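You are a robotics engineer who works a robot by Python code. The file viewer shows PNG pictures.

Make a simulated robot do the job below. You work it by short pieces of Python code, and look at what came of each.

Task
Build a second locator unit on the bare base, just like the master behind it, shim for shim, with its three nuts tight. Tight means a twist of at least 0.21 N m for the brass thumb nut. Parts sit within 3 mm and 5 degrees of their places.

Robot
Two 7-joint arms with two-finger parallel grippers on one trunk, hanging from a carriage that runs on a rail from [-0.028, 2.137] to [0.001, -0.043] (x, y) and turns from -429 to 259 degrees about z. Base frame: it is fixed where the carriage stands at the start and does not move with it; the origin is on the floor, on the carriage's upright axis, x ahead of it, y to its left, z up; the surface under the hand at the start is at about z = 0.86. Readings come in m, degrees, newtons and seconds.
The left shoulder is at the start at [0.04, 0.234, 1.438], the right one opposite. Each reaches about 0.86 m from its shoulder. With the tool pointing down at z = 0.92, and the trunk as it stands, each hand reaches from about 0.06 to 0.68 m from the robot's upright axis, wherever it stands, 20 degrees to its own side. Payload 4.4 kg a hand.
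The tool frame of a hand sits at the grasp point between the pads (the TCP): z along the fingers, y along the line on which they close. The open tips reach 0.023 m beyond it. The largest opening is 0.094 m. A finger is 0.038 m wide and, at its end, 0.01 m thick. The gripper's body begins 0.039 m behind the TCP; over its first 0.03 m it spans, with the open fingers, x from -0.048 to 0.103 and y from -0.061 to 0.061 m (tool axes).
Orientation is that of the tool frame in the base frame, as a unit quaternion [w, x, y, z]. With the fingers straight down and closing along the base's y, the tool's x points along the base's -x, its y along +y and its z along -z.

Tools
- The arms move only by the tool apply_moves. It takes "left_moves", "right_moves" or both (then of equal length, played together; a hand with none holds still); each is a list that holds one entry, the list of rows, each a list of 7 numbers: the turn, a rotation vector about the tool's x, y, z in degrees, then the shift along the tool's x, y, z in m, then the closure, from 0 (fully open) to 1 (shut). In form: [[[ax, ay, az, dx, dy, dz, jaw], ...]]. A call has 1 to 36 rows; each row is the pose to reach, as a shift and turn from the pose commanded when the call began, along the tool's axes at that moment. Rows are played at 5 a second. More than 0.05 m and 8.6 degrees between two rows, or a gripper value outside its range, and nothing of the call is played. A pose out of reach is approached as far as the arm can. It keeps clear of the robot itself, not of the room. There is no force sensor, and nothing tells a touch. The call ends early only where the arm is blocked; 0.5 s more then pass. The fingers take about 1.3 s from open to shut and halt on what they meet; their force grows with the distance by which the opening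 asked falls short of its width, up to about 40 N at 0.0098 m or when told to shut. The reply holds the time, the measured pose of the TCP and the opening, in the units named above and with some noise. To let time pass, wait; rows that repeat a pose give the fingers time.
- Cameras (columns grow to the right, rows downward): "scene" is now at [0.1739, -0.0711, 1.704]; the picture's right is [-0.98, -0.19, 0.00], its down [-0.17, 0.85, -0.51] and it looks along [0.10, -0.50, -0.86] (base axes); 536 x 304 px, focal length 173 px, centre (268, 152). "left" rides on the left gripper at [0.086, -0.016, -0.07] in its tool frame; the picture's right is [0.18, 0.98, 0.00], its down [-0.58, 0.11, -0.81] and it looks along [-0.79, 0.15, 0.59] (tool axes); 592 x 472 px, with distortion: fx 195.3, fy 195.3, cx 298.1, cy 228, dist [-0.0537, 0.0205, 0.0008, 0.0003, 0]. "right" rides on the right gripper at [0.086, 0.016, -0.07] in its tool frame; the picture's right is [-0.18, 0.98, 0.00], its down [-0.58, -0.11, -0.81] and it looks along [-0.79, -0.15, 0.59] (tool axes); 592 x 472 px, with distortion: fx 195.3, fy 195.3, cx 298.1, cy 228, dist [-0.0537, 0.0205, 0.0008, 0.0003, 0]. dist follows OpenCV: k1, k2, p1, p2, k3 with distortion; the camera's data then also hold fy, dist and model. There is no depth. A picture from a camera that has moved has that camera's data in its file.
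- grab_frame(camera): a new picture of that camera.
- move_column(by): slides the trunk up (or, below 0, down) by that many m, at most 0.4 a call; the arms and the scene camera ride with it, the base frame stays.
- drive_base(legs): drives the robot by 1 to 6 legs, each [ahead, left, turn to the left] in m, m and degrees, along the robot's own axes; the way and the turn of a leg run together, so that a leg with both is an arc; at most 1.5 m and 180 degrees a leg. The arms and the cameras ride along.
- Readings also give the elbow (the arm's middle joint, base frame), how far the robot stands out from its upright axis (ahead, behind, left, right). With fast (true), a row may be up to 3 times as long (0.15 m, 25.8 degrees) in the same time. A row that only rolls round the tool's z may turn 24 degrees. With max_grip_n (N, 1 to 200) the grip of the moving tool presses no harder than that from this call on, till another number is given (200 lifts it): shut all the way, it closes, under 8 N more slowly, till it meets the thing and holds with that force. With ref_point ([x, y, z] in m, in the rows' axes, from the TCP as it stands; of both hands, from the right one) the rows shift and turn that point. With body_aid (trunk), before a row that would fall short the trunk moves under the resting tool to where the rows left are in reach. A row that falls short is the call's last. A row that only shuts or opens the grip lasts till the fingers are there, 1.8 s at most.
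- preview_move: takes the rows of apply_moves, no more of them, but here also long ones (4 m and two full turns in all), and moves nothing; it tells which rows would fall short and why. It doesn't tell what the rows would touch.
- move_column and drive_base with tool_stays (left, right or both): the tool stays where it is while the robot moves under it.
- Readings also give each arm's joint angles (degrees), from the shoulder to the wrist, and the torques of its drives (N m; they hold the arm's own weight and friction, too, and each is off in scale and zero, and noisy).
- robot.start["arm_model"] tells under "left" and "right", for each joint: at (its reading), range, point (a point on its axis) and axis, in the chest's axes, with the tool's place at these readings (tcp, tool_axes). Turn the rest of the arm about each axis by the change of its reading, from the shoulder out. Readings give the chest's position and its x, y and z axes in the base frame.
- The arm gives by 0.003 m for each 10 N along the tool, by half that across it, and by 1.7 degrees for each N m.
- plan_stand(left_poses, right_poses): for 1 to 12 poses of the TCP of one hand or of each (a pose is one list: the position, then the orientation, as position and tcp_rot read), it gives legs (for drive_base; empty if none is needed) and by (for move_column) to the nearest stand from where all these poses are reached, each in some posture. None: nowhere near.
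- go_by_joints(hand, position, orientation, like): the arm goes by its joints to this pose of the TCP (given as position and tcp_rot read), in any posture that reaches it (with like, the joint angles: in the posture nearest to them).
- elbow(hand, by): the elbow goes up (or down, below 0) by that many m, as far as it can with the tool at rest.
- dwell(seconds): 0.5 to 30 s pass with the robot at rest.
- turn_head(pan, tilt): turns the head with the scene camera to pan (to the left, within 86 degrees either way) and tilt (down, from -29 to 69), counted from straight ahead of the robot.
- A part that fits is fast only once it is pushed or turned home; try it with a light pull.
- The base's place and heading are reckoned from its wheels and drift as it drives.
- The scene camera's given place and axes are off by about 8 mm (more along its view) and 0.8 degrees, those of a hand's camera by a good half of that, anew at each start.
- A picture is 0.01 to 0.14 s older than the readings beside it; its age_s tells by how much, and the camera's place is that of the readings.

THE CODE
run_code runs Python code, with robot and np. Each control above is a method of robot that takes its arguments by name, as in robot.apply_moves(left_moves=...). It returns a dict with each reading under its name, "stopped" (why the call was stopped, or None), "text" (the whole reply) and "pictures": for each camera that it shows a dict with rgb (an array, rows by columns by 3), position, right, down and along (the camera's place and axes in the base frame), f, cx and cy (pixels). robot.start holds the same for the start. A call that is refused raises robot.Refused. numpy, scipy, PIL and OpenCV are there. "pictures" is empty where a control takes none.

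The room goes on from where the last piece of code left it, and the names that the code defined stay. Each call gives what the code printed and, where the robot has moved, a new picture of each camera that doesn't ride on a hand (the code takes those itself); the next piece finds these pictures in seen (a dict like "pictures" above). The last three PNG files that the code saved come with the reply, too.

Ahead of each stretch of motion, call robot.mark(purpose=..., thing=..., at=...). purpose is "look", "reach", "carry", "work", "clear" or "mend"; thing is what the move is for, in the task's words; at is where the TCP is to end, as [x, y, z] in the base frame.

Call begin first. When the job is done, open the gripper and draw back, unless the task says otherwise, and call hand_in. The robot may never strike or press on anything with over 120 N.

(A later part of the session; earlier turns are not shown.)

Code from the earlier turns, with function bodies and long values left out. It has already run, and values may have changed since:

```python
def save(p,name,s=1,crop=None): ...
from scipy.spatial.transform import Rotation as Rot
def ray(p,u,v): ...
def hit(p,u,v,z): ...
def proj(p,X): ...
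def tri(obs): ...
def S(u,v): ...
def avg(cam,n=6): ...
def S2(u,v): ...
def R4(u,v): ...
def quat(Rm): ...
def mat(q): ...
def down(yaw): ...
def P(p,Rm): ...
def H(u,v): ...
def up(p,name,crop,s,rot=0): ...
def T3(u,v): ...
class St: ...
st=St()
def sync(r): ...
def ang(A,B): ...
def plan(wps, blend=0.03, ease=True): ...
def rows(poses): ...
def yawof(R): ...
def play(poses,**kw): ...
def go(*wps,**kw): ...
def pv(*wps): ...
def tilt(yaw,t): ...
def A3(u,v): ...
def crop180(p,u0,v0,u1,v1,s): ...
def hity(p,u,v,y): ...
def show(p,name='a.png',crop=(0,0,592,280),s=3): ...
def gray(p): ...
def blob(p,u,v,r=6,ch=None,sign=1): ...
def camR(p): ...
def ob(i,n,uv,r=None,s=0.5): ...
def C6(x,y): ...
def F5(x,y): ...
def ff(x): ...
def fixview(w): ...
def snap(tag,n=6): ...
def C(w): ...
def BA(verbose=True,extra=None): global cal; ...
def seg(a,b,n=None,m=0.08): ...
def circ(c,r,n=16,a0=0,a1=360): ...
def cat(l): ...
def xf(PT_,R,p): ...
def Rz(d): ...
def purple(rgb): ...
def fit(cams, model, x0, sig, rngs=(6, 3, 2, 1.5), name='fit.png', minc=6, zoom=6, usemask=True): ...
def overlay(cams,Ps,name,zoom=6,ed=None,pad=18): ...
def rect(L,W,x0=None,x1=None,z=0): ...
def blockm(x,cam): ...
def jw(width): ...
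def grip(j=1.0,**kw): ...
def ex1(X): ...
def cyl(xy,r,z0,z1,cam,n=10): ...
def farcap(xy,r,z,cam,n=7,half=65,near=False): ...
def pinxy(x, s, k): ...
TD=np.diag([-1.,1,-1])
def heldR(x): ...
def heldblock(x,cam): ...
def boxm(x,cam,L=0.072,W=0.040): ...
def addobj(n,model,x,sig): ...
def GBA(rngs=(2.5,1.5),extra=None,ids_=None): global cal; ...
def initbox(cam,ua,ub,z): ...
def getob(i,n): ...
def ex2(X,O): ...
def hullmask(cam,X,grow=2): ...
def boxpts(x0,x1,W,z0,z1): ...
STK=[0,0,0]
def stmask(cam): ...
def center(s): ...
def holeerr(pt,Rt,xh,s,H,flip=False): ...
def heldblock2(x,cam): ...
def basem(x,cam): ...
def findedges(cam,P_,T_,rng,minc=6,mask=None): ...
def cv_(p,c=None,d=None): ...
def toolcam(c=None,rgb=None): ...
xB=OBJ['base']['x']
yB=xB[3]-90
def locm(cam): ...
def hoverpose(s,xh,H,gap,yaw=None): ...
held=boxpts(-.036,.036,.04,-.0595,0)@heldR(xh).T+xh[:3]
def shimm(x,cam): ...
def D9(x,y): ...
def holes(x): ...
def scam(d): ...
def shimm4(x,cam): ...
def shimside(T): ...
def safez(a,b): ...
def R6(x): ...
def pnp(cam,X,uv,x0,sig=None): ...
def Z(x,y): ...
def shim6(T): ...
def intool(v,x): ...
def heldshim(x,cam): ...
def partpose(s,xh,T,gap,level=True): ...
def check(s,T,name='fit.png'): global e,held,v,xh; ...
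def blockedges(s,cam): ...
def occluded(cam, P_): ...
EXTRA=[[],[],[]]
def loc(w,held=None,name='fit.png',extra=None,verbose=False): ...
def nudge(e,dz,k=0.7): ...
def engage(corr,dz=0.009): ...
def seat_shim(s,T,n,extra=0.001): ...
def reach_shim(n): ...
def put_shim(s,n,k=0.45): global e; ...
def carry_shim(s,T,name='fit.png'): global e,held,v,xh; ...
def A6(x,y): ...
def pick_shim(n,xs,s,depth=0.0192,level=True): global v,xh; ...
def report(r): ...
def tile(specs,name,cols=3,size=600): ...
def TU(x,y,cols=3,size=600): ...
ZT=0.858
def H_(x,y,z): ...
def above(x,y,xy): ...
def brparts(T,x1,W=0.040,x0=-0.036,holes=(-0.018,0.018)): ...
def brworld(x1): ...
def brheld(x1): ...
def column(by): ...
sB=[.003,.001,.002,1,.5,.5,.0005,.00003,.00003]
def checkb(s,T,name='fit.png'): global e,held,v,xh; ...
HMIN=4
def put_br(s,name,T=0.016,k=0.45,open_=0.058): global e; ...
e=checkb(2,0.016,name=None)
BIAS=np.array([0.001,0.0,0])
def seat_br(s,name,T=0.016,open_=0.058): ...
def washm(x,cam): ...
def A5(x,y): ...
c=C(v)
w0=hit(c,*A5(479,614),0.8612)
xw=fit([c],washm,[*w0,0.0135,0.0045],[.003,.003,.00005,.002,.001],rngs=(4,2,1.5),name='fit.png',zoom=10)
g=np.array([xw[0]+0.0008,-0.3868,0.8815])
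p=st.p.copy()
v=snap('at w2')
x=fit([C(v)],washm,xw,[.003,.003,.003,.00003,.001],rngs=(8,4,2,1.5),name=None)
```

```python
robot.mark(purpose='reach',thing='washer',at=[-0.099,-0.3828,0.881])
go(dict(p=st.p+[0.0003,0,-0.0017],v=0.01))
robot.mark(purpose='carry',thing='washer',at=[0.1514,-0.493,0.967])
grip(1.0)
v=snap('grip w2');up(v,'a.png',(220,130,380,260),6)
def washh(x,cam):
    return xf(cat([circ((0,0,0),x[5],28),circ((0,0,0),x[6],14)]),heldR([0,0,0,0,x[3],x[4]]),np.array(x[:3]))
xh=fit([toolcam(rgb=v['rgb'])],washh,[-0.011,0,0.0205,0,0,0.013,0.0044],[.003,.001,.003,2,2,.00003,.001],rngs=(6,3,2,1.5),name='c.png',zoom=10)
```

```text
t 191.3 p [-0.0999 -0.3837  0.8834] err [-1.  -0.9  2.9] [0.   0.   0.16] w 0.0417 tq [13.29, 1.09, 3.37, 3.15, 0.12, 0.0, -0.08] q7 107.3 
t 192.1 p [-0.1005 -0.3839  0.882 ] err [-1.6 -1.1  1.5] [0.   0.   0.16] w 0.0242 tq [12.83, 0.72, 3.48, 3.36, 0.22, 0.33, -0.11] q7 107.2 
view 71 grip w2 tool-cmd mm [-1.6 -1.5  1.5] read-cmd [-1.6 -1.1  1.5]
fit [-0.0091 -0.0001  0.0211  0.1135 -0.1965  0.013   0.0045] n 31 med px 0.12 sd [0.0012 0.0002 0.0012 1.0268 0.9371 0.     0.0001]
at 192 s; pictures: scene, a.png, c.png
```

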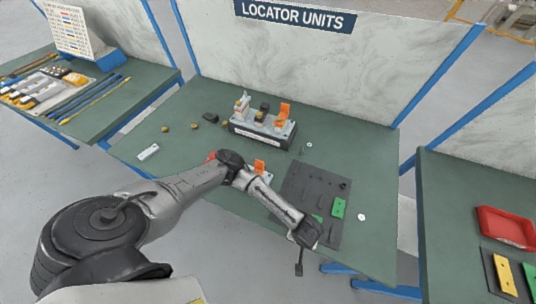

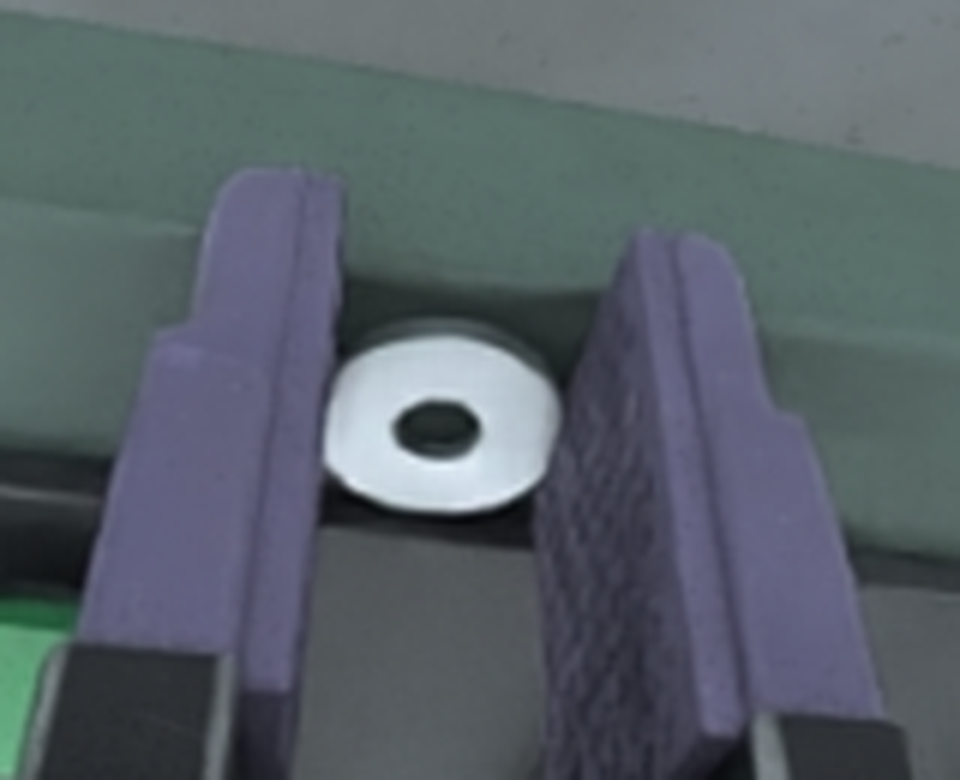

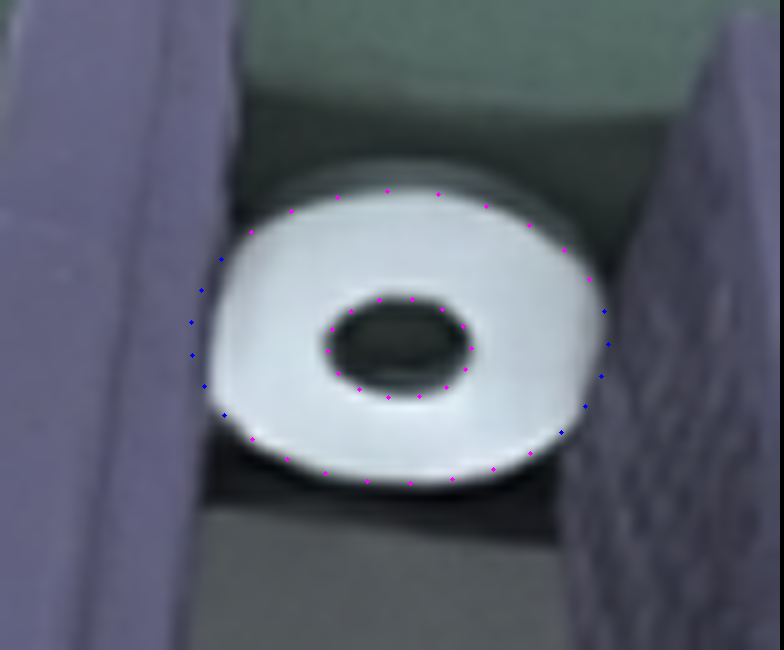

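```python
def studpose(s,xh,T,gap,Rg):
    stud=np.r_[pinxy(xB,s,0),xB[2]+xB[13+2*s]+gap]
    return stud-Rg@np.array(xh[:3])+[0,0,T]+BIAS
def checkw(s,T=0.003,name='fit.png'):
    global xh,held,e,v
    v=snap('washer over st%d'%s)
    xh=fit([toolcam(rgb=v['rgb'])],washh,xh,[.002,.001,.0001,1.5,1.5,.0002,.0005],rngs=(4,2,1.5),name='b.png' if name else None,zoom=10)
    held=boxpts(-.013,.013,.026,-T,0)@TD.T+xh[:3]
    pt,Rt=loc(v,held,name=name);q=pt+Rt@xh[:3];e=q[:2]-pinxy(xB,s,0);print(' off mm',(e*1000).round(2),'gap',round((q[2]-T-xB[2]-xB[13+2*s])*1000,1));return e
def locm(cam):
    x=xB;L,W=x[4:6]
    out=[xf(cat([seg((L/2,-W/2,0),(L/2,W/2,0),12),seg((-L/2,-W/2,0),(-L/2,W/2,0),12),seg((-L/2,-W/2,0),(L/2,-W/2,0),24),seg((-L/2,W/2,0),(L/2,W/2,0),24)]),Rz(x[3]),x[:3])];low=[np.ones(len(out[0][0]),bool)]
    for s in range(3):
        for k in (0,1):
            if k==0 and NUT[s]: continue
            h=x[13+2*s+k];xy=pinxy(x,s,k);z0=x[2]+STK[s]+0.005;o=[]
            if k==0:
                if z0<x[2]+h-0.028: o+=cyl(xy,x[10],z0,x[2]+h-0.024,cam,10)
                o+=cyl(xy,x[11],x[2]+h-0.016,x[2]+h-0.004,cam,7)+[farcap(xy,x[11]-0.001,x[2]+h,cam,4,45)]
            elif z0<x[2]+h-0.008: o+=cyl(xy,x[12],z0,x[2]+h-0.005,cam,8)
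            out+=o;low+=[np.zeros(len(a[0]),bool) for a in o]
    return (*cat(out),np.concatenate(low))
NUT=[False]*3
xh=fit([toolcam(rgb=v['rgb'])],washh,[-0.0086,0,0.0206,0,0,0.013,0.0044],[.003,.001,.00005,1,1,.0003,.001],rngs=(3,2,1.5),name=None)
Rg=down(yB);tgt=studpose(2,xh,0.003,0.0045,Rg);p=st.p
go(dict(p=p+[0,0,0.05],b=0.03,v=0.13),dict(p=[0.04,-0.45,1.0],R=Rg,b=0.04),dict(p=tgt+[0,0,0.024],b=0.01,v=0.19),dict(p=tgt,v=0.035))
e=checkw(2)
```

```text
fit [-0.0085 -0.0002  0.0206  0.2323 -0.0538  0.013   0.0045] n 31 med px 0.14 sd [0.0001 0.0001 0.0001 0.7695 0.7206 0.0001 0.0001]
t 195.1 p [ 0.1514 -0.497   0.9922] err [-1.1 -1.3 -1.4] [-0.08  0.24 -0.07] w 0.0242 tq [10.91, 10.06, 4.64, 2.23, 0.15, -0.06, -0.02] q7 83.1 
view 72 washer over st2 tool-cmd mm [-1.  -2.1 -1.7] read-cmd [-1.1 -1.3 -1.4]
fit [-0.0086 -0.0002  0.0206  0.0366  0.021   0.0129  0.0044] n 32 med px 0.12 sd [0.0001 0.0001 0.0001 0.8101 0.7815 0.0001 0.0001]
loc n 199 med px 0.23 vis-cmd mm [-0.8 -1.5 -2.5] rot [-0.05  0.19 -0.1 ] blk [ 0.1  0.3  0.  -0.6  0.2 -0.3]
 off mm [ 0.06 -1.6 ] gap 2.0
at 195 s; pictures: scene, b.png, fit.png
```

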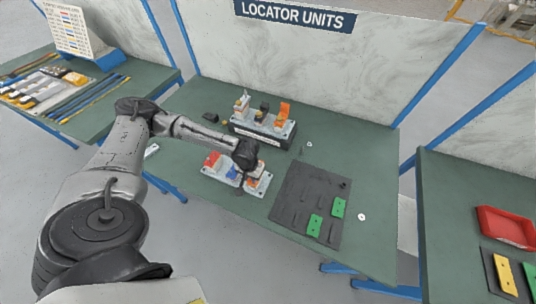

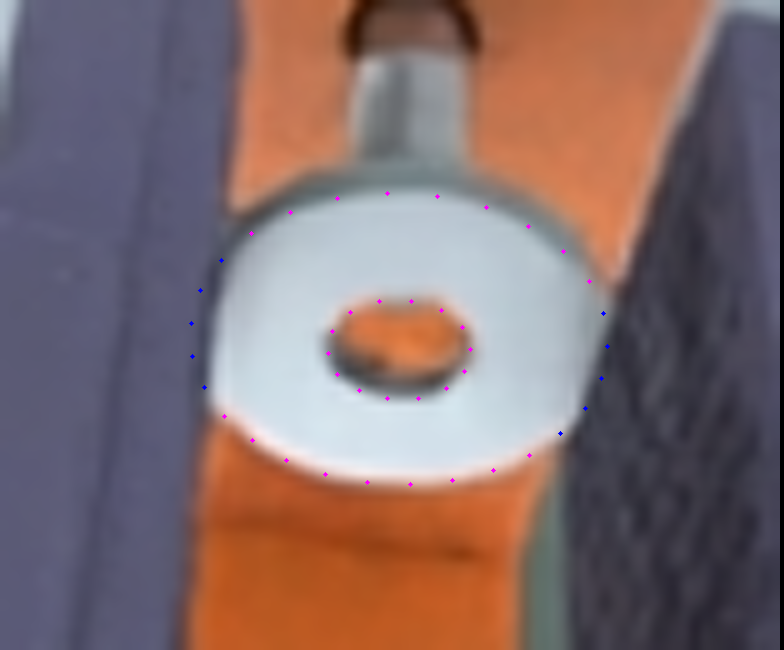

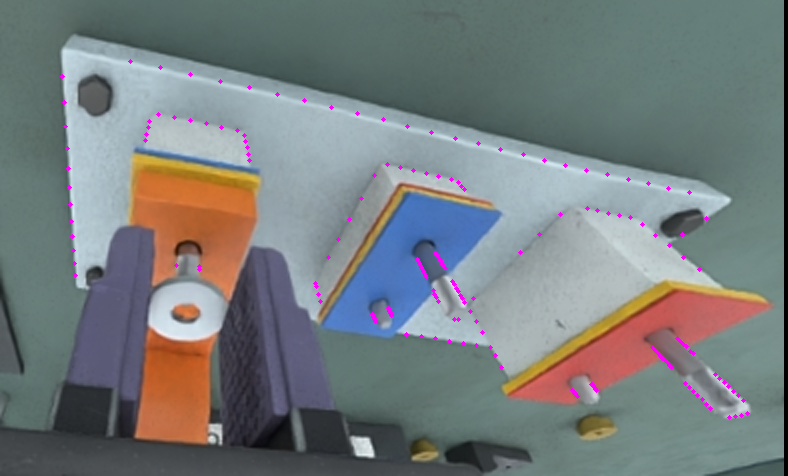

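```python
go(dict(p=st.p+[0,0.001,-0.0005],v=0.008))
e=checkw(2,name=None);up(v,'b.png',(260,150,330,225),10)
```

```text
t 195.8 p [ 0.1523 -0.4947  0.9903] err [-0.2  0.  -2.8] [-0.08  0.24 -0.07] w 0.0242 tq [10.48, 10.67, 4.58, 2.4, 0.17, 0.0, -0.05] q7 83.3 
view 73 washer over st2 tool-cmd mm [-1.  -0.4 -2.1] read-cmd [-0.2  0.  -2.8]
fit [-0.0086 -0.0002  0.0206 -0.0747 -0.1412  0.0129  0.0045] n 32 med px 0.13 sd [0.0001 0.0001 0.0001 0.8145 0.8214 0.0001 0.0001]
loc n 198 med px 0.15 vis-cmd mm [-0.8 -0.7 -2.5] rot [-0.1   0.21 -0.15] blk [ 0.1  0.4  0.3 -0.6  0.2 -0.2]
 off mm [0.1  0.22] gap 1.6
at 196 s; pictures: scene, b.png
```

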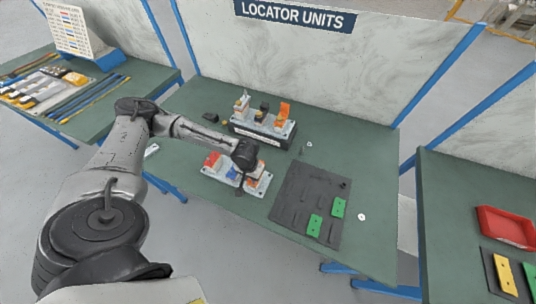

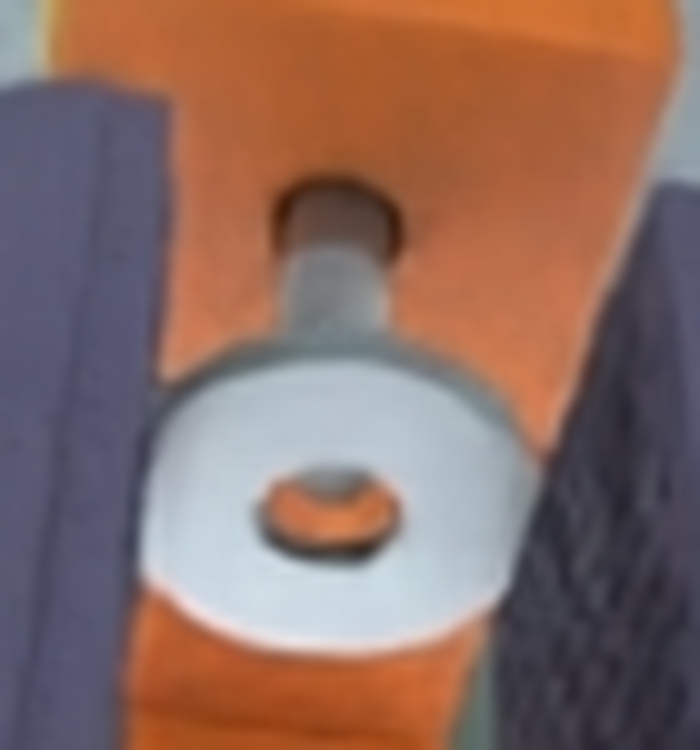

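```python
def put_washer(s,corr=(0,0)):
    x0=xh.copy();engage(corr,0.006);e=checkw(s,name=None);up(v,'b.png',(260,150,330,225),8)
    assert abs(xh[3]-x0[3])<4 and abs(xh[0]-x0[0])<0.001 and v['vp'][2]-xh[2]-0.003<xB[2]+xB[13+2*s]-0.002,'not on'
    dz=(v['vp'][2]-0.0236)-(xB[2]+STK[s])-0.001
    go(dict(p=st.p+[0,0,-dz],v=0.035))
    w=snap('washer down');up(w,'c.png',(230,120,370,260),5)
    robot.mark(purpose='clear',thing='washer',at=st.p.tolist())
    grip(jw(0.042))
put_washer(2,(0,-0.0002))
```

```text
t 196.8 p [ 0.1511 -0.4957  0.9862] err [-1.4 -0.8 -0.9] [-0.    0.32 -0.07] w 0.0242 tq [10.87, 9.91, 4.69, 2.33, 0.11, -0.06, -0.02] q7 83.3 
view 74 washer over st2 tool-cmd mm [-1.9 -1.1 -0.5] read-cmd [-1.4 -0.8 -0.9]
fit [-0.0087 -0.0001  0.0206  0.0326 -0.2384  0.0129  0.0046] n 33 med px 0.11 sd [0.0001 0.0001 0.0001 0.7793 0.7716 0.0001 0.0001]
loc n 202 med px 0.24 vis-cmd mm [-1.1 -0.5 -1.2] rot [-0.03  0.26 -0.18] blk [ 0.2  0.3  0.  -0.6  0.5 -0.2]
 off mm [-0.12  0.18] gap -3.2
t 198.0 p [ 0.1504 -0.4962  0.9668] err [-2.1 -1.3 -0.1] [-0.16  0.16 -0.07] w 0.0231 tq [9.96, 9.5, 3.66, 2.45, 0.45, -0.27, -0.09] q7 83.6 
view 75 washer down tool-cmd mm [-1.4 -1.3  0.2] read-cmd [-2.1 -1.3 -0.1]
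t 198.9 p [ 0.1513 -0.4963  0.9651] err [-1.2 -1.4 -1.8] [-0.16  0.16 -0.07] w 0.0419 tq [10.55, 10.66, 4.44, 2.65, 0.14, -0.03, -0.03] q7 83.6
at 199 s; pictures: scene, b.png, c.png
```

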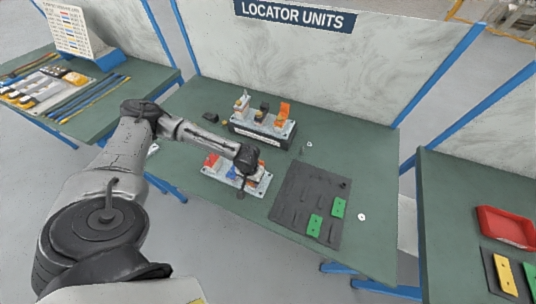

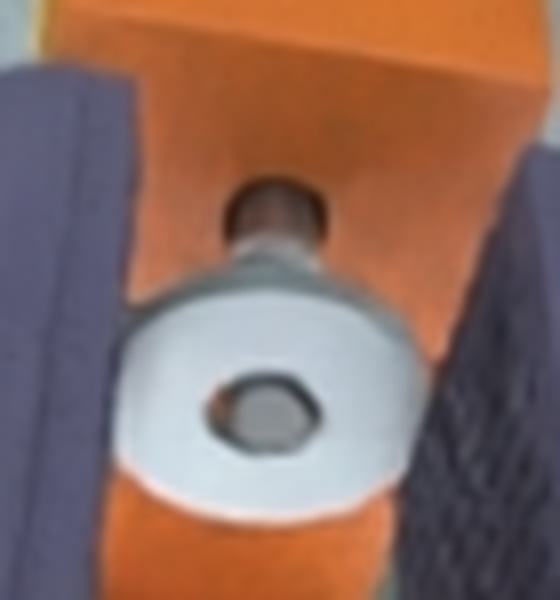

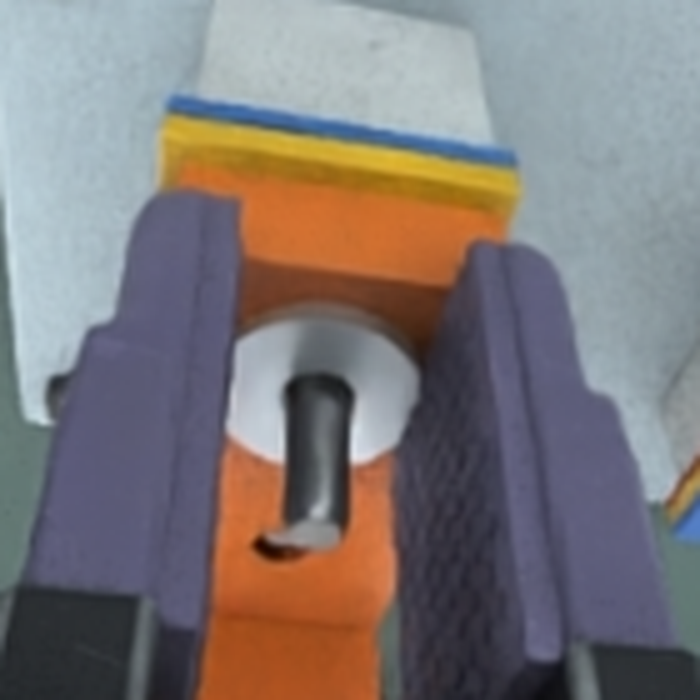

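```python
xp=np.array([0.7331,-0.436,0.876,-103.3,0,0,0.018,0.040,-0.036])
Rg=down(xp[3]);g=xp[:3]+Rz(xp[3])@[0.011,0,0]+[0,0,0.0095]
robot.mark(purpose='reach',thing='steel pin plate',at=g.tolist())
p=st.p
wp=[dict(p=[p[0],p[1]+0.003,1.015],b=0.022,v=0.15),dict(p=[0.40,-0.47,1.03],R=down(-95),b=0.08),dict(p=g+[0,0,0.085],R=Rg,jaw=jw(0.06),b=0.05),dict(p=g+[0,0,0.03],v=0.09)]
pv(*wp);go(*wp)
v=snap('hover plate');x=fit([C(v)],brworld(0.06),xp,[.005,.005,.002,3,.1,.1,.002,.001,.001],rngs=(10,6,3,2,1.5));print(intool(v,x))
```

```text
20 rows: every row is in reach
t 204.2 p [ 0.7285 -0.4456  0.9121] err [-2.1  1.1 -3.4] [0.04 0.32 0.23] w 0.06 tq [2.98, 10.33, 0.28, -6.76, 0.14, -0.08, -0.04] q7 -68.7 
view 76 hover plate tool-cmd mm [-3.   0.9 -2.6] read-cmd [-2.1  1.1 -3.4]
fit [   0.7351   -0.4375    0.873  -103.5338   -0.0601    0.0058    0.0153    0.0402   -0.0362] n 104 med px 0.13 sd [0.0001 0.0003 0.0005 0.0823 0.1184 0.0985 0.0003 0.0002 0.0002]
[ 0.0098  0.0056  0.0398 -0.3648 -0.0421  0.2395]
at 204 s; pictures: scene, fit.png
```

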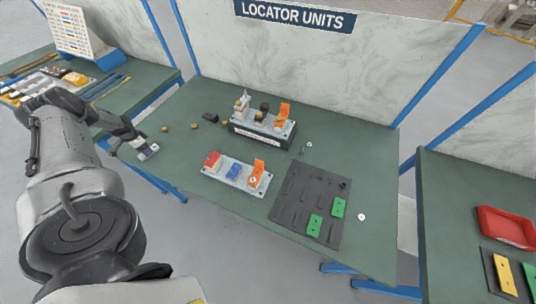

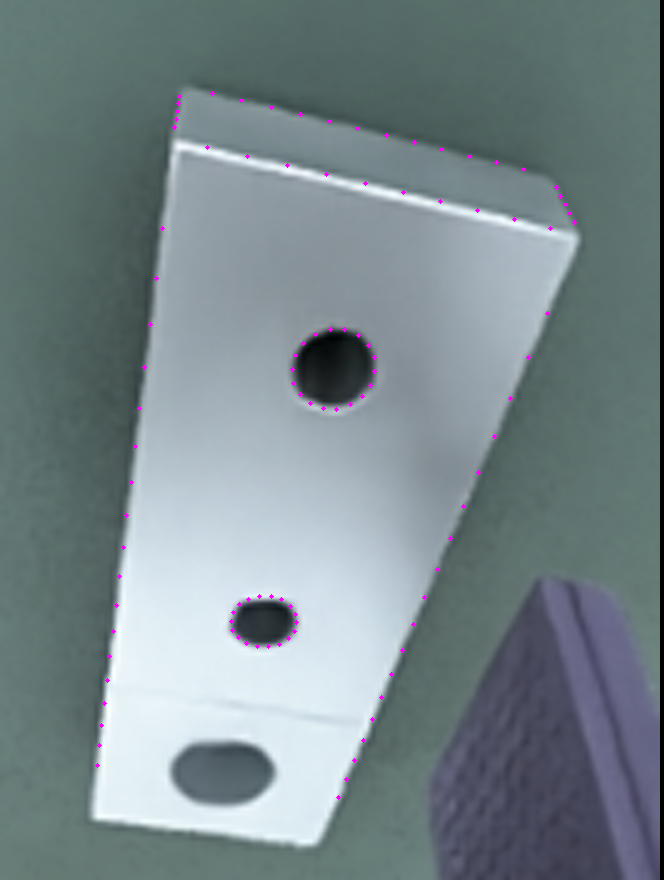

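```python
xp=x.copy();c=C(v);lo=np.clip(proj(c,brworld(0.06)(xp,c)[0]).min(0)-18,0,999).astype(int)
def borem(y,cam): return xf(cat([circ((y[0],y[1],0),y[2],24),seg((y[3],-0.02,0),(y[3],0.02,0),8)]),R6(xp),xp[:3])
q=R6(xp).T@(hit(c,lo[0]+223/5-.5,lo[1]+773/5-.5,xp[2])-xp[:3]);q2=R6(xp).T@(hit(c,lo[0]+205/5-.5,lo[1]+833/5-.5,xp[2])-xp[:3]);print(q,q2)
bore=fit([c],borem,[q[0],0,0.008,q2[0]],[.003,.002,.002,.003],rngs=(3,2,1.5),name=None)
g=xp[:3]+Rz(xp[3])@[0.011,0,0]+[0.001,0,0.0135]
go(dict(p=g+[0,0,0.014],R=down(xp[3]),v=0.05,b=0.004),dict(p=g,v=0.04))
robot.mark(purpose='carry',thing='steel pin plate',at=[0.362,-0.531,0.972])
grip(1.0)
v=snap('grip plate');HM=brheld(0.06)
xh=fit([toolcam(rgb=v['rgb'])],HM,[0.011,0,0.011,0,0,0,0.0158,0.040,-0.036],sB,rngs=(8,5,3,2,1.5),name='c.png',minc=4)
assert 0.036<st.r['left_gripper_width']<0.042 and abs(xh[4])<2
HULL=boxpts(-.036,.068,.04,-.016,0);xh[4:6]=0
tgt,Rg=partpose(0,xh,0.016,0.0055);p=st.p
go(dict(p=p+[0,0,0.10],b=0.06,v=0.16),dict(p=[0.47,-0.51,1.045],R=down(-93),b=0.05),dict(p=tgt+[0,0,0.026],R=Rg,b=0.01,v=0.16),dict(p=tgt,v=0.035))
e=checkb(0,0.016)
```

```text
[ 0.0501  0.0001 -0.0001] [ 0.0666 -0.0002 -0.0001]
fit [0.0504 0.     0.0083 0.0665] n 32 med px 0.12 sd [0.0002 0.0001 0.0001 0.0002]
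t 204.5 p [ 0.7287 -0.4456  0.9122] err [-4.8  2.6 25.7] [0.04 0.32 0.46] w 0.06 tq [2.83, 10.47, 0.33, -7.04, 0.14, -0.15, -0.05] q7 -68.7 
  !! ['left hand out of reach, approached as far as the arm can: row 1 (row 1: joint 3, 5 at its end (1 is at the shoulder); short by 0.003 m and 0.0 degrees)']
t 205.9 p [ 0.7279 -0.4445  0.9132] err [-5.6  3.7 26.7] [ 0.23 -0.11  0.46] w 0.0 tq [2.97, 10.38, 0.24, -6.92, 0.21, -0.13, -0.07] q7 -68.1 
view 77 grip plate tool-cmd mm [-5.5  3.1 26.8] read-cmd [-5.6  3.7 26.7]
fit [ 0.0125 -0.0045  0.0147 -0.29    0.1171  0.0032  0.0156  0.04   -0.036 ] n 19 med px 0.1 sd [0.0003 0.0002 0.0006 0.2928 0.4896 0.4812 0.0006 0.     0.    ]
Traceback (most recent call last):
  File "code82", line 12, in <module>
    assert 0.036<st.r['left_gripper_width']<0.042 and abs(xh[4])<2
           ^^^^^^^^^^^^^^^^^^^^^^^^^^^^^^^^^^^^^^^^^^^^^^^^^^^^^^^
AssertionError
at 206 s; pictures: scene, c.png
```

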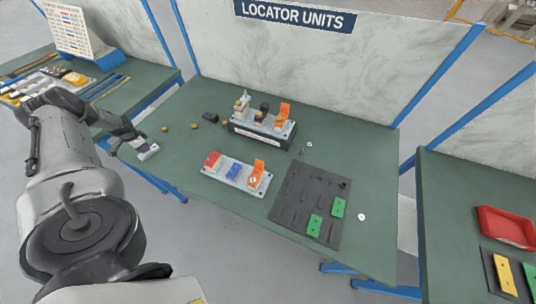

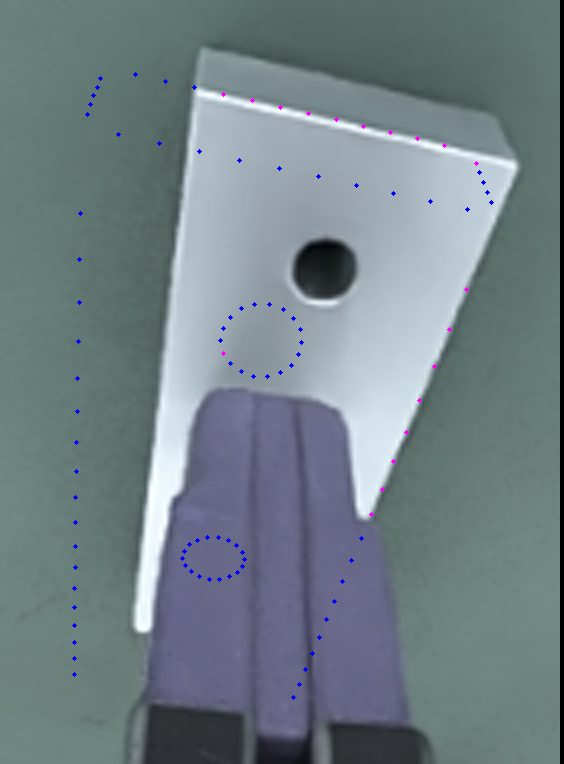

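```python
print(st.r['text'])
sync(st.r);st.p=v['wp'].copy();st.R=v['wR'].copy()
def play(poses,**kw):
    while poses:
        ch,poses=poses[:36],poses[36:]
        r=robot.apply_moves(left_moves=[rows(ch)],**kw)
        st.p,st.R,st.jaw=ch[-1][0].copy(),ch[-1][1].copy(),ch[-1][2]; st.r=r
        ex=report(r)
        if r['stopped'] or any('reach' in l or 'short' in l or 'block' in l for l in ex):
            sync(r);raise RuntimeError('stopped: '+str(r['stopped'])+str(ex))
    return r
pv(dict(p=g,R=down(xp[3]),v=0.04))
AM=robot.start['arm_model']['left']
def fk(q,r=None):
    r=r or st.r;Rm=np.eye(3);t=np.zeros(3);pts=[]
    for i in range(7):
        a=np.array(AM['axis'][i]);a=a/np.linalg.norm(a);p=np.array(AM['point'][i]);pts.append(Rm@p+t)
        Ri=Rot.from_rotvec(a*np.radians(q[i]-AM['at'][i])).as_matrix();t=t+Rm@(p-Ri@p);Rm=Rm@Ri
    Cx=np.array(r['chest axes']).T;c=np.array(r['chest position'])
    return Cx@(Rm@np.array(AM['tcp'])+t)+c,Cx@Rm@np.array(AM['tool_axes']).T,np.array(pts)@Cx.T+c
print(fk(st.r['left_joint angles']))
```

```text
time: 205.9
left_position: [0.7279, -0.4445, 0.9132]
left_tcp_rot: [-0.001, 0.783, 0.622, 0.002]
left_gripper_width: 0.0
left_joint angles: [67.0, 95.0, -147.5, 54.8, 164.0, -38.3, -68.1]
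left_joint torques: [2.97, 10.38, 0.24, -6.92, 0.21, -0.13, -0.07]
left_elbow: [0.5405, -0.3251, 1.3151]
right_position: [-0.6057, -0.193, 1.1468]
right_tcp_rot: [0.0, 0.85, 0.527, -0.001]
right_gripper_width: 0.0939
right_joint angles: [-28.3, 108.1, 12.4, 112.9, 98.7, -68.4, 27.6]
right_joint torques: [9.62, 13.64, 7.11, -1.16, -0.01, 0.16, -0.02]
right_elbow: [-0.5801, 0.1104, 1.4226]
left joints allow a turn about the tool's z of: [100.0, -240.0]
trunk travel left (down, up): [-0.468, 0.302]
robot x, y, heading: [0.0045, -0.0382, -116.5]
stands out: [0.461, 0.094, 0.886, 0.667]
chest position: [0.0005, -0.0402, 1.3309]
chest axes: [[-0.4467, -0.8947, 0.0], [0.8947, -0.4467, 0.0], [0.0, 0.0, 1.0]]
head pan, tilt: [51.9, 55.9]
6 rows: left hand would fall short: row 2, 3, 4, 5, 6 (row 2: joint 3, 5 at its end (1 is at the shoulder); short by 0.005 m and 0.0 degrees; another posture of the arm reaches the last pose; with body_aid the robot looks for a place from which the rows are in reach)
(array([ 0.7287, -0.446 ,  0.9138]), array([[ 0.2257,  0.9742,  0.0015],
       [ 0.9742, -0.2257,  0.0045],
       [ 0.0047,  0.0004, -1.    ]]), array([[ 0.127 , -0.1481,  1.3309],
       [ 0.1923, -0.1807,  1.3309],
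       [ 0.2965, -0.2226,  1.3347],
       [ 0.5385, -0.3257,  1.3128],
       [ 0.6158, -0.3689,  1.2497],
       [ 0.7285, -0.4467,  1.0758],
       [ 0.7286, -0.4464,  1.0208]]))
at 206 s; pictures: scene
```

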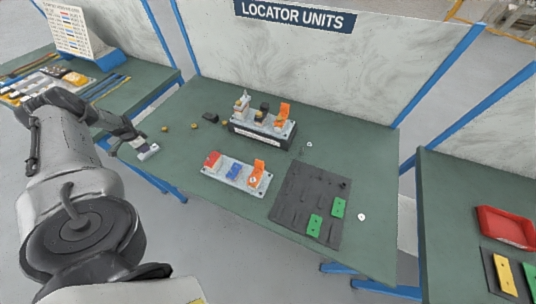

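```python
robot.mark(purpose='mend',thing='steel pin plate',at=g.tolist())
r=robot.elbow(hand='left',by=-0.05);st.r=r;report(r);print(r['left_joint angles'],r['left_elbow'])
v=snap('hover plate 2');st.p=v['wp'].copy();st.R=v['wR'].copy()
pv(dict(p=g,R=down(xp[3]),v=0.04))
tgt=np.r_[center(0),1.02]
pv(dict(p=g,R=down(xp[3])),dict(p=g+[0,0,0.10],b=0.06,v=0.16),dict(p=[0.47,-0.51,1.045],R=down(-93),b=0.05),dict(p=tgt,R=down(yB)))
```

```text
t 206.4 p [ 0.7279 -0.4445  0.9132] err [-0.2  0.6 -0.1] [ 0.05 -0.03  0.18] w 0.0 tq [3.25, 10.8, 0.2, -6.97, 0.16, -0.12, -0.06] q7 -68.2 
  !! ['left hand out of reach, approached as far as the arm can: row 1']
[67.0, 95.0, -147.5, 54.8, 164.0, -38.3, -68.2] [0.5405, -0.3251, 1.3151]
view 78 hover plate 2 tool-cmd mm [ 0.  0. -0.] read-cmd [-0.2  0.6 -0.1]
6 rows: left hand would fall short: row 2, 3, 4, 5, 6 (row 2: joint 3, 5 at its end (1 is at the shoulder); short by 0.005 m and 0.0 degrees; another posture of the arm reaches the last pose; with body_aid the robot looks for a place from which the rows are in reach)
14 rows: left hand would fall short: row 1, 2 (row 1: joint 3, 5 at its end (1 is at the shoulder); short by 0.01 m and 0.0 degrees; another posture of the arm reaches the last pose; with body_aid the robot looks for a place from which the rows are in reach)
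at 206 s; pictures: scene
```

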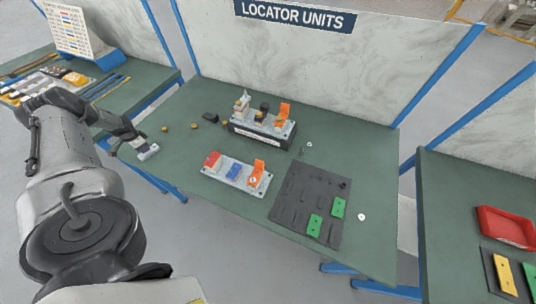

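```python
x=fit([C(v)],brworld(0.015),xp,[.003,.003,.002,2,.1,.1,.0002,.00003,.00003],rngs=(5,3,2,1.5),name=None);it=intool(v,x);print(it)
for dz in (0,0.004,0.008,0.012):
    pv(dict(p=st.p+st.R@[0,it[1],0]+[0,0,dz],R=down(xp[3]),jaw=jw(0.062),v=0.03))
```

```text
fit [   0.735    -0.4372    0.8734 -103.4076   -0.0737    0.0006    0.0153    0.0403   -0.0362] n 86 med px 0.13 sd [0.0001 0.0001 0.0002 0.1236 0.0958 0.0988 0.0002 0.     0.    ]
[ 0.0091  0.0049  0.0399 -0.2076 -0.3099 -0.0439]
6 rows: every row is in reach
6 rows: every row is in reach
6 rows: every row is in reach
6 rows: every row is in reach
at 206 s; pictures: scene
```

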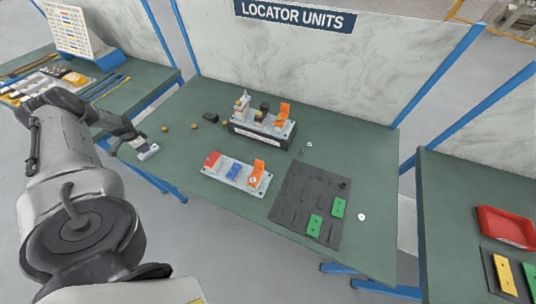

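```python
go(dict(p=st.p+st.R@[0,it[1],0]+[0,0,0.008],R=down(xp[3]),jaw=jw(0.062),v=0.03))
v=snap('hover plate 3');x=fit([C(v)],brworld(0.06),xp,[.003,.003,.002,2,.1,.1,.0002,.00003,.00003],rngs=(6,3,2,1.5),name=None);it=intool(v,x);print(it,st.r['left_gripper_width'])
assert st.r['left_gripper_width']>0.058 and abs(it[1])<0.005
column(-round(it[2]-0.0115,4))
v=snap('at plate');x=fit([C(v)],brworld(0.06),xp,[.003,.003,.002,2,.1,.1,.0002,.00003,.00003],rngs=(6,3,2,1.5));it=intool(v,x);print(it)
```

```text
t 208.7 p [ 0.7327 -0.4476  0.9218] err [-0.2 -1.3  0.5] [-0.14  0.18 -0.02] w 0.0621 tq [2.72, 11.48, 0.54, -6.71, 0.11, -0.13, -0.04] q7 -67.8 
view 79 hover plate 3 tool-cmd mm [ 0.2 -1.3  0.5] read-cmd [-0.2 -1.3  0.5]
fit [   0.7353   -0.4381    0.8729 -103.5477   -0.1281    0.0069    0.0154    0.0402   -0.0362] n 104 med px 0.13 sd [0.     0.0001 0.0002 0.0854 0.1172 0.0987 0.0002 0.     0.    ]
[0.0098 0.     0.0489 0.0185 0.0486 0.0816] 0.0621
t 209.8 p [ 0.7334 -0.4462  0.8855] err [0.5 0.1 1.6] [-0.23  0.11 -0.02] w 0.0621 tq [3.41, 12.33, 0.32, -7.32, 0.25, -0.03, -0.11] q7 -68.0 
chest 1.3309 -> 1.2912 elbow [0.539, -0.3197, 1.2787] right [-0.6062, -0.1939, 1.1094]
view 80 at plate tool-cmd mm [ 0.5 -0.3  0.8] read-cmd [0.5 0.1 1.6]
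fit [   0.7351   -0.4385    0.8733 -103.5165   -0.2119   -0.0194    0.0154    0.0402   -0.0362] n 104 med px 0.14 sd [0.     0.0001 0.0001 0.0704 0.1766 0.1002 0.0002 0.     0.    ]
[ 0.0082 -0.0002  0.0113  0.0665 -0.0325  0.0217]
at 210 s; pictures: scene, fit.png
```

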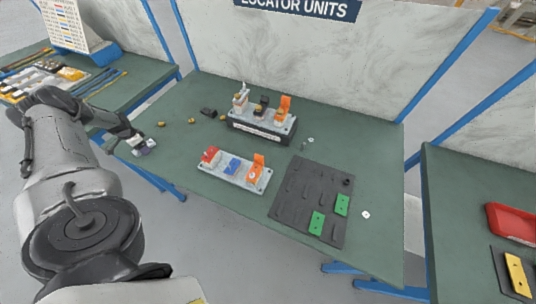

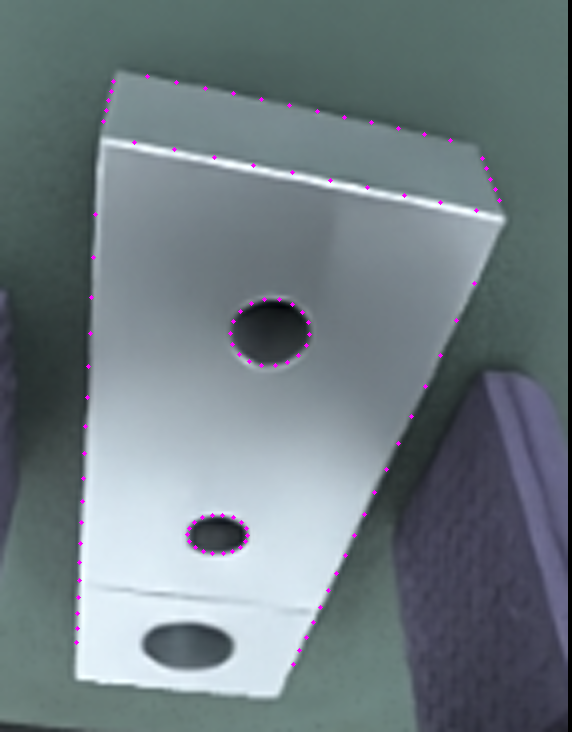

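```python
robot.mark(purpose='carry',thing='steel pin plate',at=[0.362,-0.529,0.972])
grip(1.0)
v=snap('grip plate');HM=brheld(0.06)
xh=fit([toolcam(rgb=v['rgb'])],HM,[0.008,0,0.0113,0,0,0,0.0158,0.040,-0.036],sB,rngs=(6,3,2,1.5),name=None,minc=4)
assert 0.036<st.r['left_gripper_width']<0.042 and abs(xh[4])<2
HULL=boxpts(-.036,.068,.04,-.016,0);xh[4:6]=0
tgt,Rg=partpose(0,xh,0.016,0.0055);p=st.p
wp=[dict(p=p+[0,0,0.10],b=0.06,v=0.16),dict(p=[0.47,-0.51,1.045],R=down(-93),b=0.05),dict(p=tgt+[0,0,0.026],R=Rg,b=0.01,v=0.16),dict(p=tgt,v=0.035)]
r=pv(*wp);assert 'every row' in r['text']
go(*wp);print(st.r['left_joint angles'],st.r['left_elbow'])
e=checkb(0,0.016)
```

```text
t 211.2 p [ 0.7331 -0.4464  0.8855] err [ 0.2 -0.1  1.6] [-0.23  0.11 -0.11] w 0.0396 tq [2.64, 11.96, 0.46, -7.5, 0.11, -0.22, 0.04] q7 -67.9 
view 81 grip plate tool-cmd mm [ 0.3 -0.5  0.7] read-cmd [ 0.2 -0.1  1.6]
fit [ 0.0092  0.      0.0107  0.1126 -0.1084 -0.0966  0.0154  0.04   -0.036 ] n 87 med px 0.13 sd [0.0001 0.0001 0.0001 0.0804 0.1624 0.3103 0.0002 0.     0.    ]
18 rows: every row is in reach
t 215.5 p [ 0.364  -0.5288  1.0178] err [0.8 0.1 1.6] [-0.32 -0.   -0.12] w 0.0396 tq [8.51, 21.13, 5.03, -1.72, 0.2, -0.1, -0.07] q7 47.2 
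[14.0, 109.4, -52.6, 120.6, 88.3, -48.1, 47.2] [0.518, -0.3345, 1.3954]
view 82 over st0 tool-cmd mm [0.8 0.1 2. ] read-cmd [0.8 0.1 1.6]
fit [ 0.0091  0.0001  0.0109 -0.0823 -0.3857 -0.3932  0.0156  0.04   -0.036 ] n 86 med px 0.13 sd [0.0001 0.0001 0.0001 0.0868 0.1644 0.3847 0.0002 0.     0.    ]
loc n 106 med px 0.27 vis-cmd mm [0.8 1.2 1.2] rot [-0.4   0.02 -0.05] blk [ 0.2  0.3 -0.3 -0.3 -0.1 -0.1]
 hole over stud off mm [1.81 0.75] gap to top mm 6.2
 hole over dowel off mm [1.65 0.79] gap to top mm 32.7
at 216 s; pictures: scene, b.png, fit.png
```

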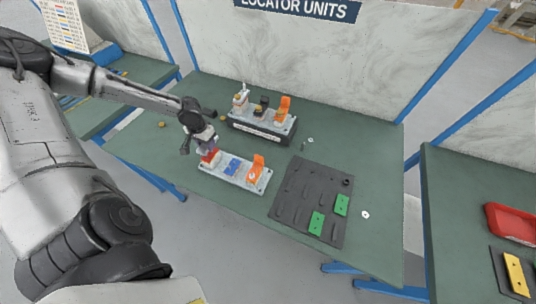

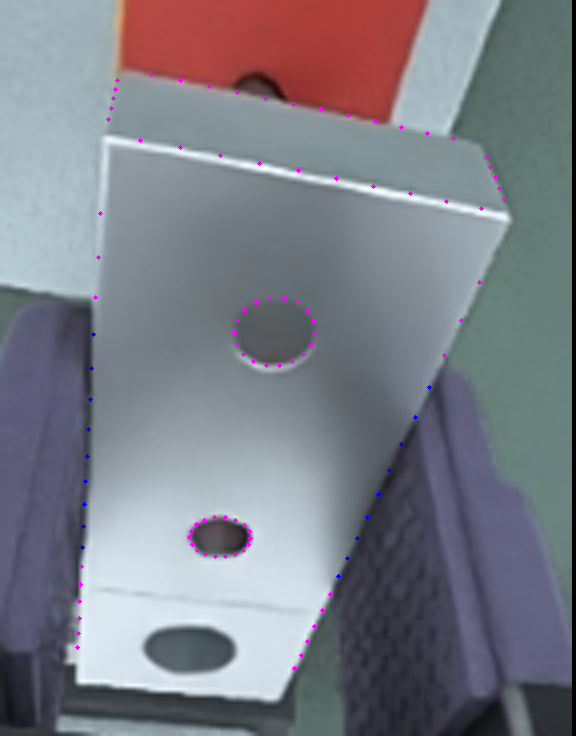

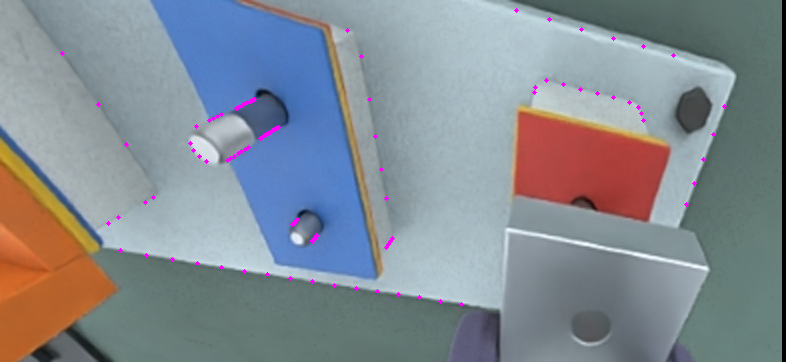

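```python
go(dict(p=st.p+[-0.0012,-0.0005,-0.0035],v=0.012))
e=checkb(0,0.016,name=None)
def put_br(s,name,T=0.016,k=0.45,open_=0.058):
    global e
    x0=xh.copy()
    assert np.linalg.norm(e)<0.0015
    engage(-e*k,0.008);e=checkb(s,T,name=None)
    bz=(v['vR']@(xh[:3]+heldR(xh)@[-0.018,0,-T]))[2]+v['vp'][2]
    assert bz<xB[2]+xB[13+2*s]-0.003 and abs(xh[4]-x0[4])<1.5 and abs(xh[2]-x0[2])<0.0012,'not on'
    seat_br(s,name,T,open_)
def seat_br(s,name,T=0.016,open_=0.058):
    bz=(st.R@(xh[:3]+heldR(xh)@[0,0,-T]))[2]+(v['vp'][2]-st.p[2])+0.0006
    zt=xB[2]+STK[s]-bz+0.0012;zd=xB[2]+xB[14+2*s]-bz;p=st.p.copy()
    go(dict(p=[p[0],p[1],zd+0.003],v=0.05),dict(p=[p[0],p[1],zd-0.004],v=0.025),dict(p=[p[0],p[1],zt],v=0.035))
    w=snap('seated');up(w,'c.png',(200,40,400,270),4)
    x=fit([toolcam(rgb=w['rgb'])],HM,xh,[.001,.001,.001,1,1,1,.0002,.00003,.00003],rngs=(4,2,1.5),name=None,minc=HMIN)
    err=w['wp']-st.p-(v['wp']-v['cp'])
    assert abs(err[2])<0.003 and abs(x[4]-xh[4])<2 and abs(x[2]-xh[2])<0.0015,'check'
    robot.mark(purpose='clear',thing=name,at=st.p.tolist())
    grip(jw(open_));STK[s]+=T
put_br(0,'steel pin plate')
```

```text
t 216.4 p [ 0.3609 -0.5284  1.0149] err [-1.1  1.   2.2] [-0.32 -0.   -0.12] w 0.0396 tq [7.95, 20.6, 4.89, -1.61, 0.13, -0.01, -0.02] q7 47.8 
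view 83 over st0 tool-cmd mm [-0.6  0.5  2.1] read-cmd [-1.1  1.   2.2]
fit [ 0.0091  0.0001  0.011  -0.1105 -0.4383 -0.2863  0.0157  0.04   -0.036 ] n 87 med px 0.12 sd [0.0001 0.0001 0.0001 0.0896 0.1572 0.3579 0.0001 0.     0.    ]
loc n 106 med px 0.26 vis-cmd mm [-0.8  1.   1.8] rot [-0.38  0.03 -0.07] blk [ 0.1  0.4 -0.4 -0.2 -0.2  0.1]
 hole over stud off mm [-0.92  0.01] gap to top mm 3.2
 hole over dowel off mm [-1.11  0.05] gap to top mm 29.8
t 217.9 p [ 0.3623 -0.5284  1.0055] err [-0.1  1.   0.8] [-0.24  0.08 -0.12] w 0.0396 tq [8.32, 21.1, 5.05, -1.38, 0.24, -0.12, -0.01] q7 47.9 
view 84 over st0 tool-cmd mm [-0.1  0.1  1.1] read-cmd [-0.1  1.   0.8]
fit [ 0.009   0.0002  0.011  -0.1384 -0.4412 -0.498   0.0157  0.04   -0.036 ] n 83 med px 0.12 sd [0.0001 0.0001 0.0001 0.0979 0.16   0.3756 0.0001 0.     0.    ]
loc n 107 med px 0.24 vis-cmd mm [-0.1 -0.   1.2] rot [-0.33  0.05 -0.09] blk [ 0.1  0.2 -0.5 -0.3 -0.2 -0.1]
 hole over stud off mm [ 0.3  -1.03] gap to top mm -5.4
 hole over dowel off mm [ 0.09 -0.99] gap to top mm 21.1
t 219.4 p [ 0.3624 -0.5293  0.9736] err [-0.   0.1  2.9] [-0.24  0.08 -0.12] w 0.0396 tq [8.25, 20.71, 5.07, -2.21, -0.03, -0.01, -0.01] q7 49.6 
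view 85 seated tool-cmd mm [-0.5 -0.5  2.9] read-cmd [-0.   0.1  2.9]
fit [ 0.0092  0.0001  0.0107 -0.0048 -0.197  -0.4714  0.0155  0.04   -0.036 ] n 82 med px 0.13 sd [0.0001 0.0001 0.0001 0.0842 0.1792 0.3678 0.0002 0.     0.    ]
t 220.6 p [ 0.3638 -0.5288  0.9728] err [1.4 0.6 2.1] [-0.24  0.08 -0.12] w 0.0577 tq [7.56, 19.47, 4.16, -0.98, 0.2, -0.13, -0.06] q7 49.5
at 221 s; pictures: scene, c.png
```

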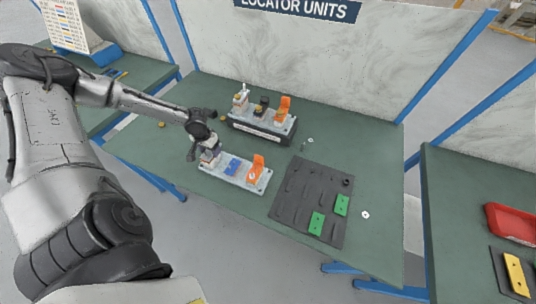

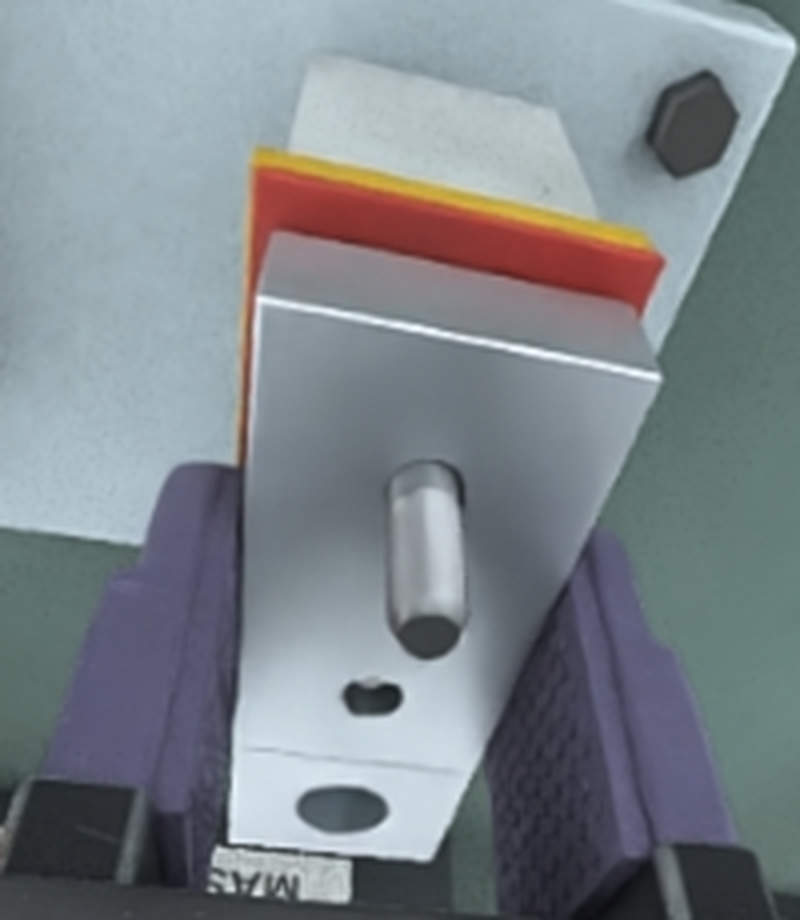

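```python
st.p=st.p+[0.0008,0.0004,0.0017]
EXTRA[0]=[([0.038,-0.021,STK[0]-0.016],[0.068,0.021,STK[0]])]
g=np.array([-0.3055+0.001,-0.570,0.882])
robot.mark(purpose='reach',thing='washer',at=g.tolist())
p=st.p
wp=[dict(p=[p[0],p[1],1.032],b=0.02,v=0.15),dict(p=[0.05,-0.53,1.035],b=0.08),dict(p=g+[0,0,0.07],R=down(-100),jaw=jw(0.042),b=0.045),dict(p=g+[0,0,0.018],v=0.08)]
r=pv(*wp,dict(p=g));assert 'every row' in r['text']
go(*wp);print(st.r['left_joint angles'],st.r['left_elbow'])
v=snap('hover w3');xw=fit([C(v)],washm,[g[0]-0.001,g[1],0.8612,0.0131,0.0044],[.004,.004,.002,.00003,.0005],rngs=(10,6,3,2,1.5),zoom=8);print('in tool',v['wR'].T@(xw[:3]-v['wp']))
```

```text
23 rows: every row is in reach
t 225.8 p [-0.3024 -0.5703  0.8997] err [ 2.1 -0.3 -0.3] [ 0.07 -0.09 -0.14] w 0.0422 tq [20.06, -4.53, 3.16, 3.45, 0.19, -0.02, -0.14] q7 61.5 
[60.2, -4.6, -69.1, 43.9, 53.3, -83.5, 61.5] [-0.0076, -0.4462, 1.1183]
view 86 hover w3 tool-cmd mm [ 1.5 -0.7 -0.2] read-cmd [ 2.1 -0.3 -0.3]
fit [-0.3047 -0.5698  0.8604  0.0131  0.0044] n 42 med px 0.16 sd [0.0001 0.0004 0.0005 0.     0.0001]
in tool [ 0.0005 -0.0019  0.0394]
at 226 s; pictures: scene, fit.png
```

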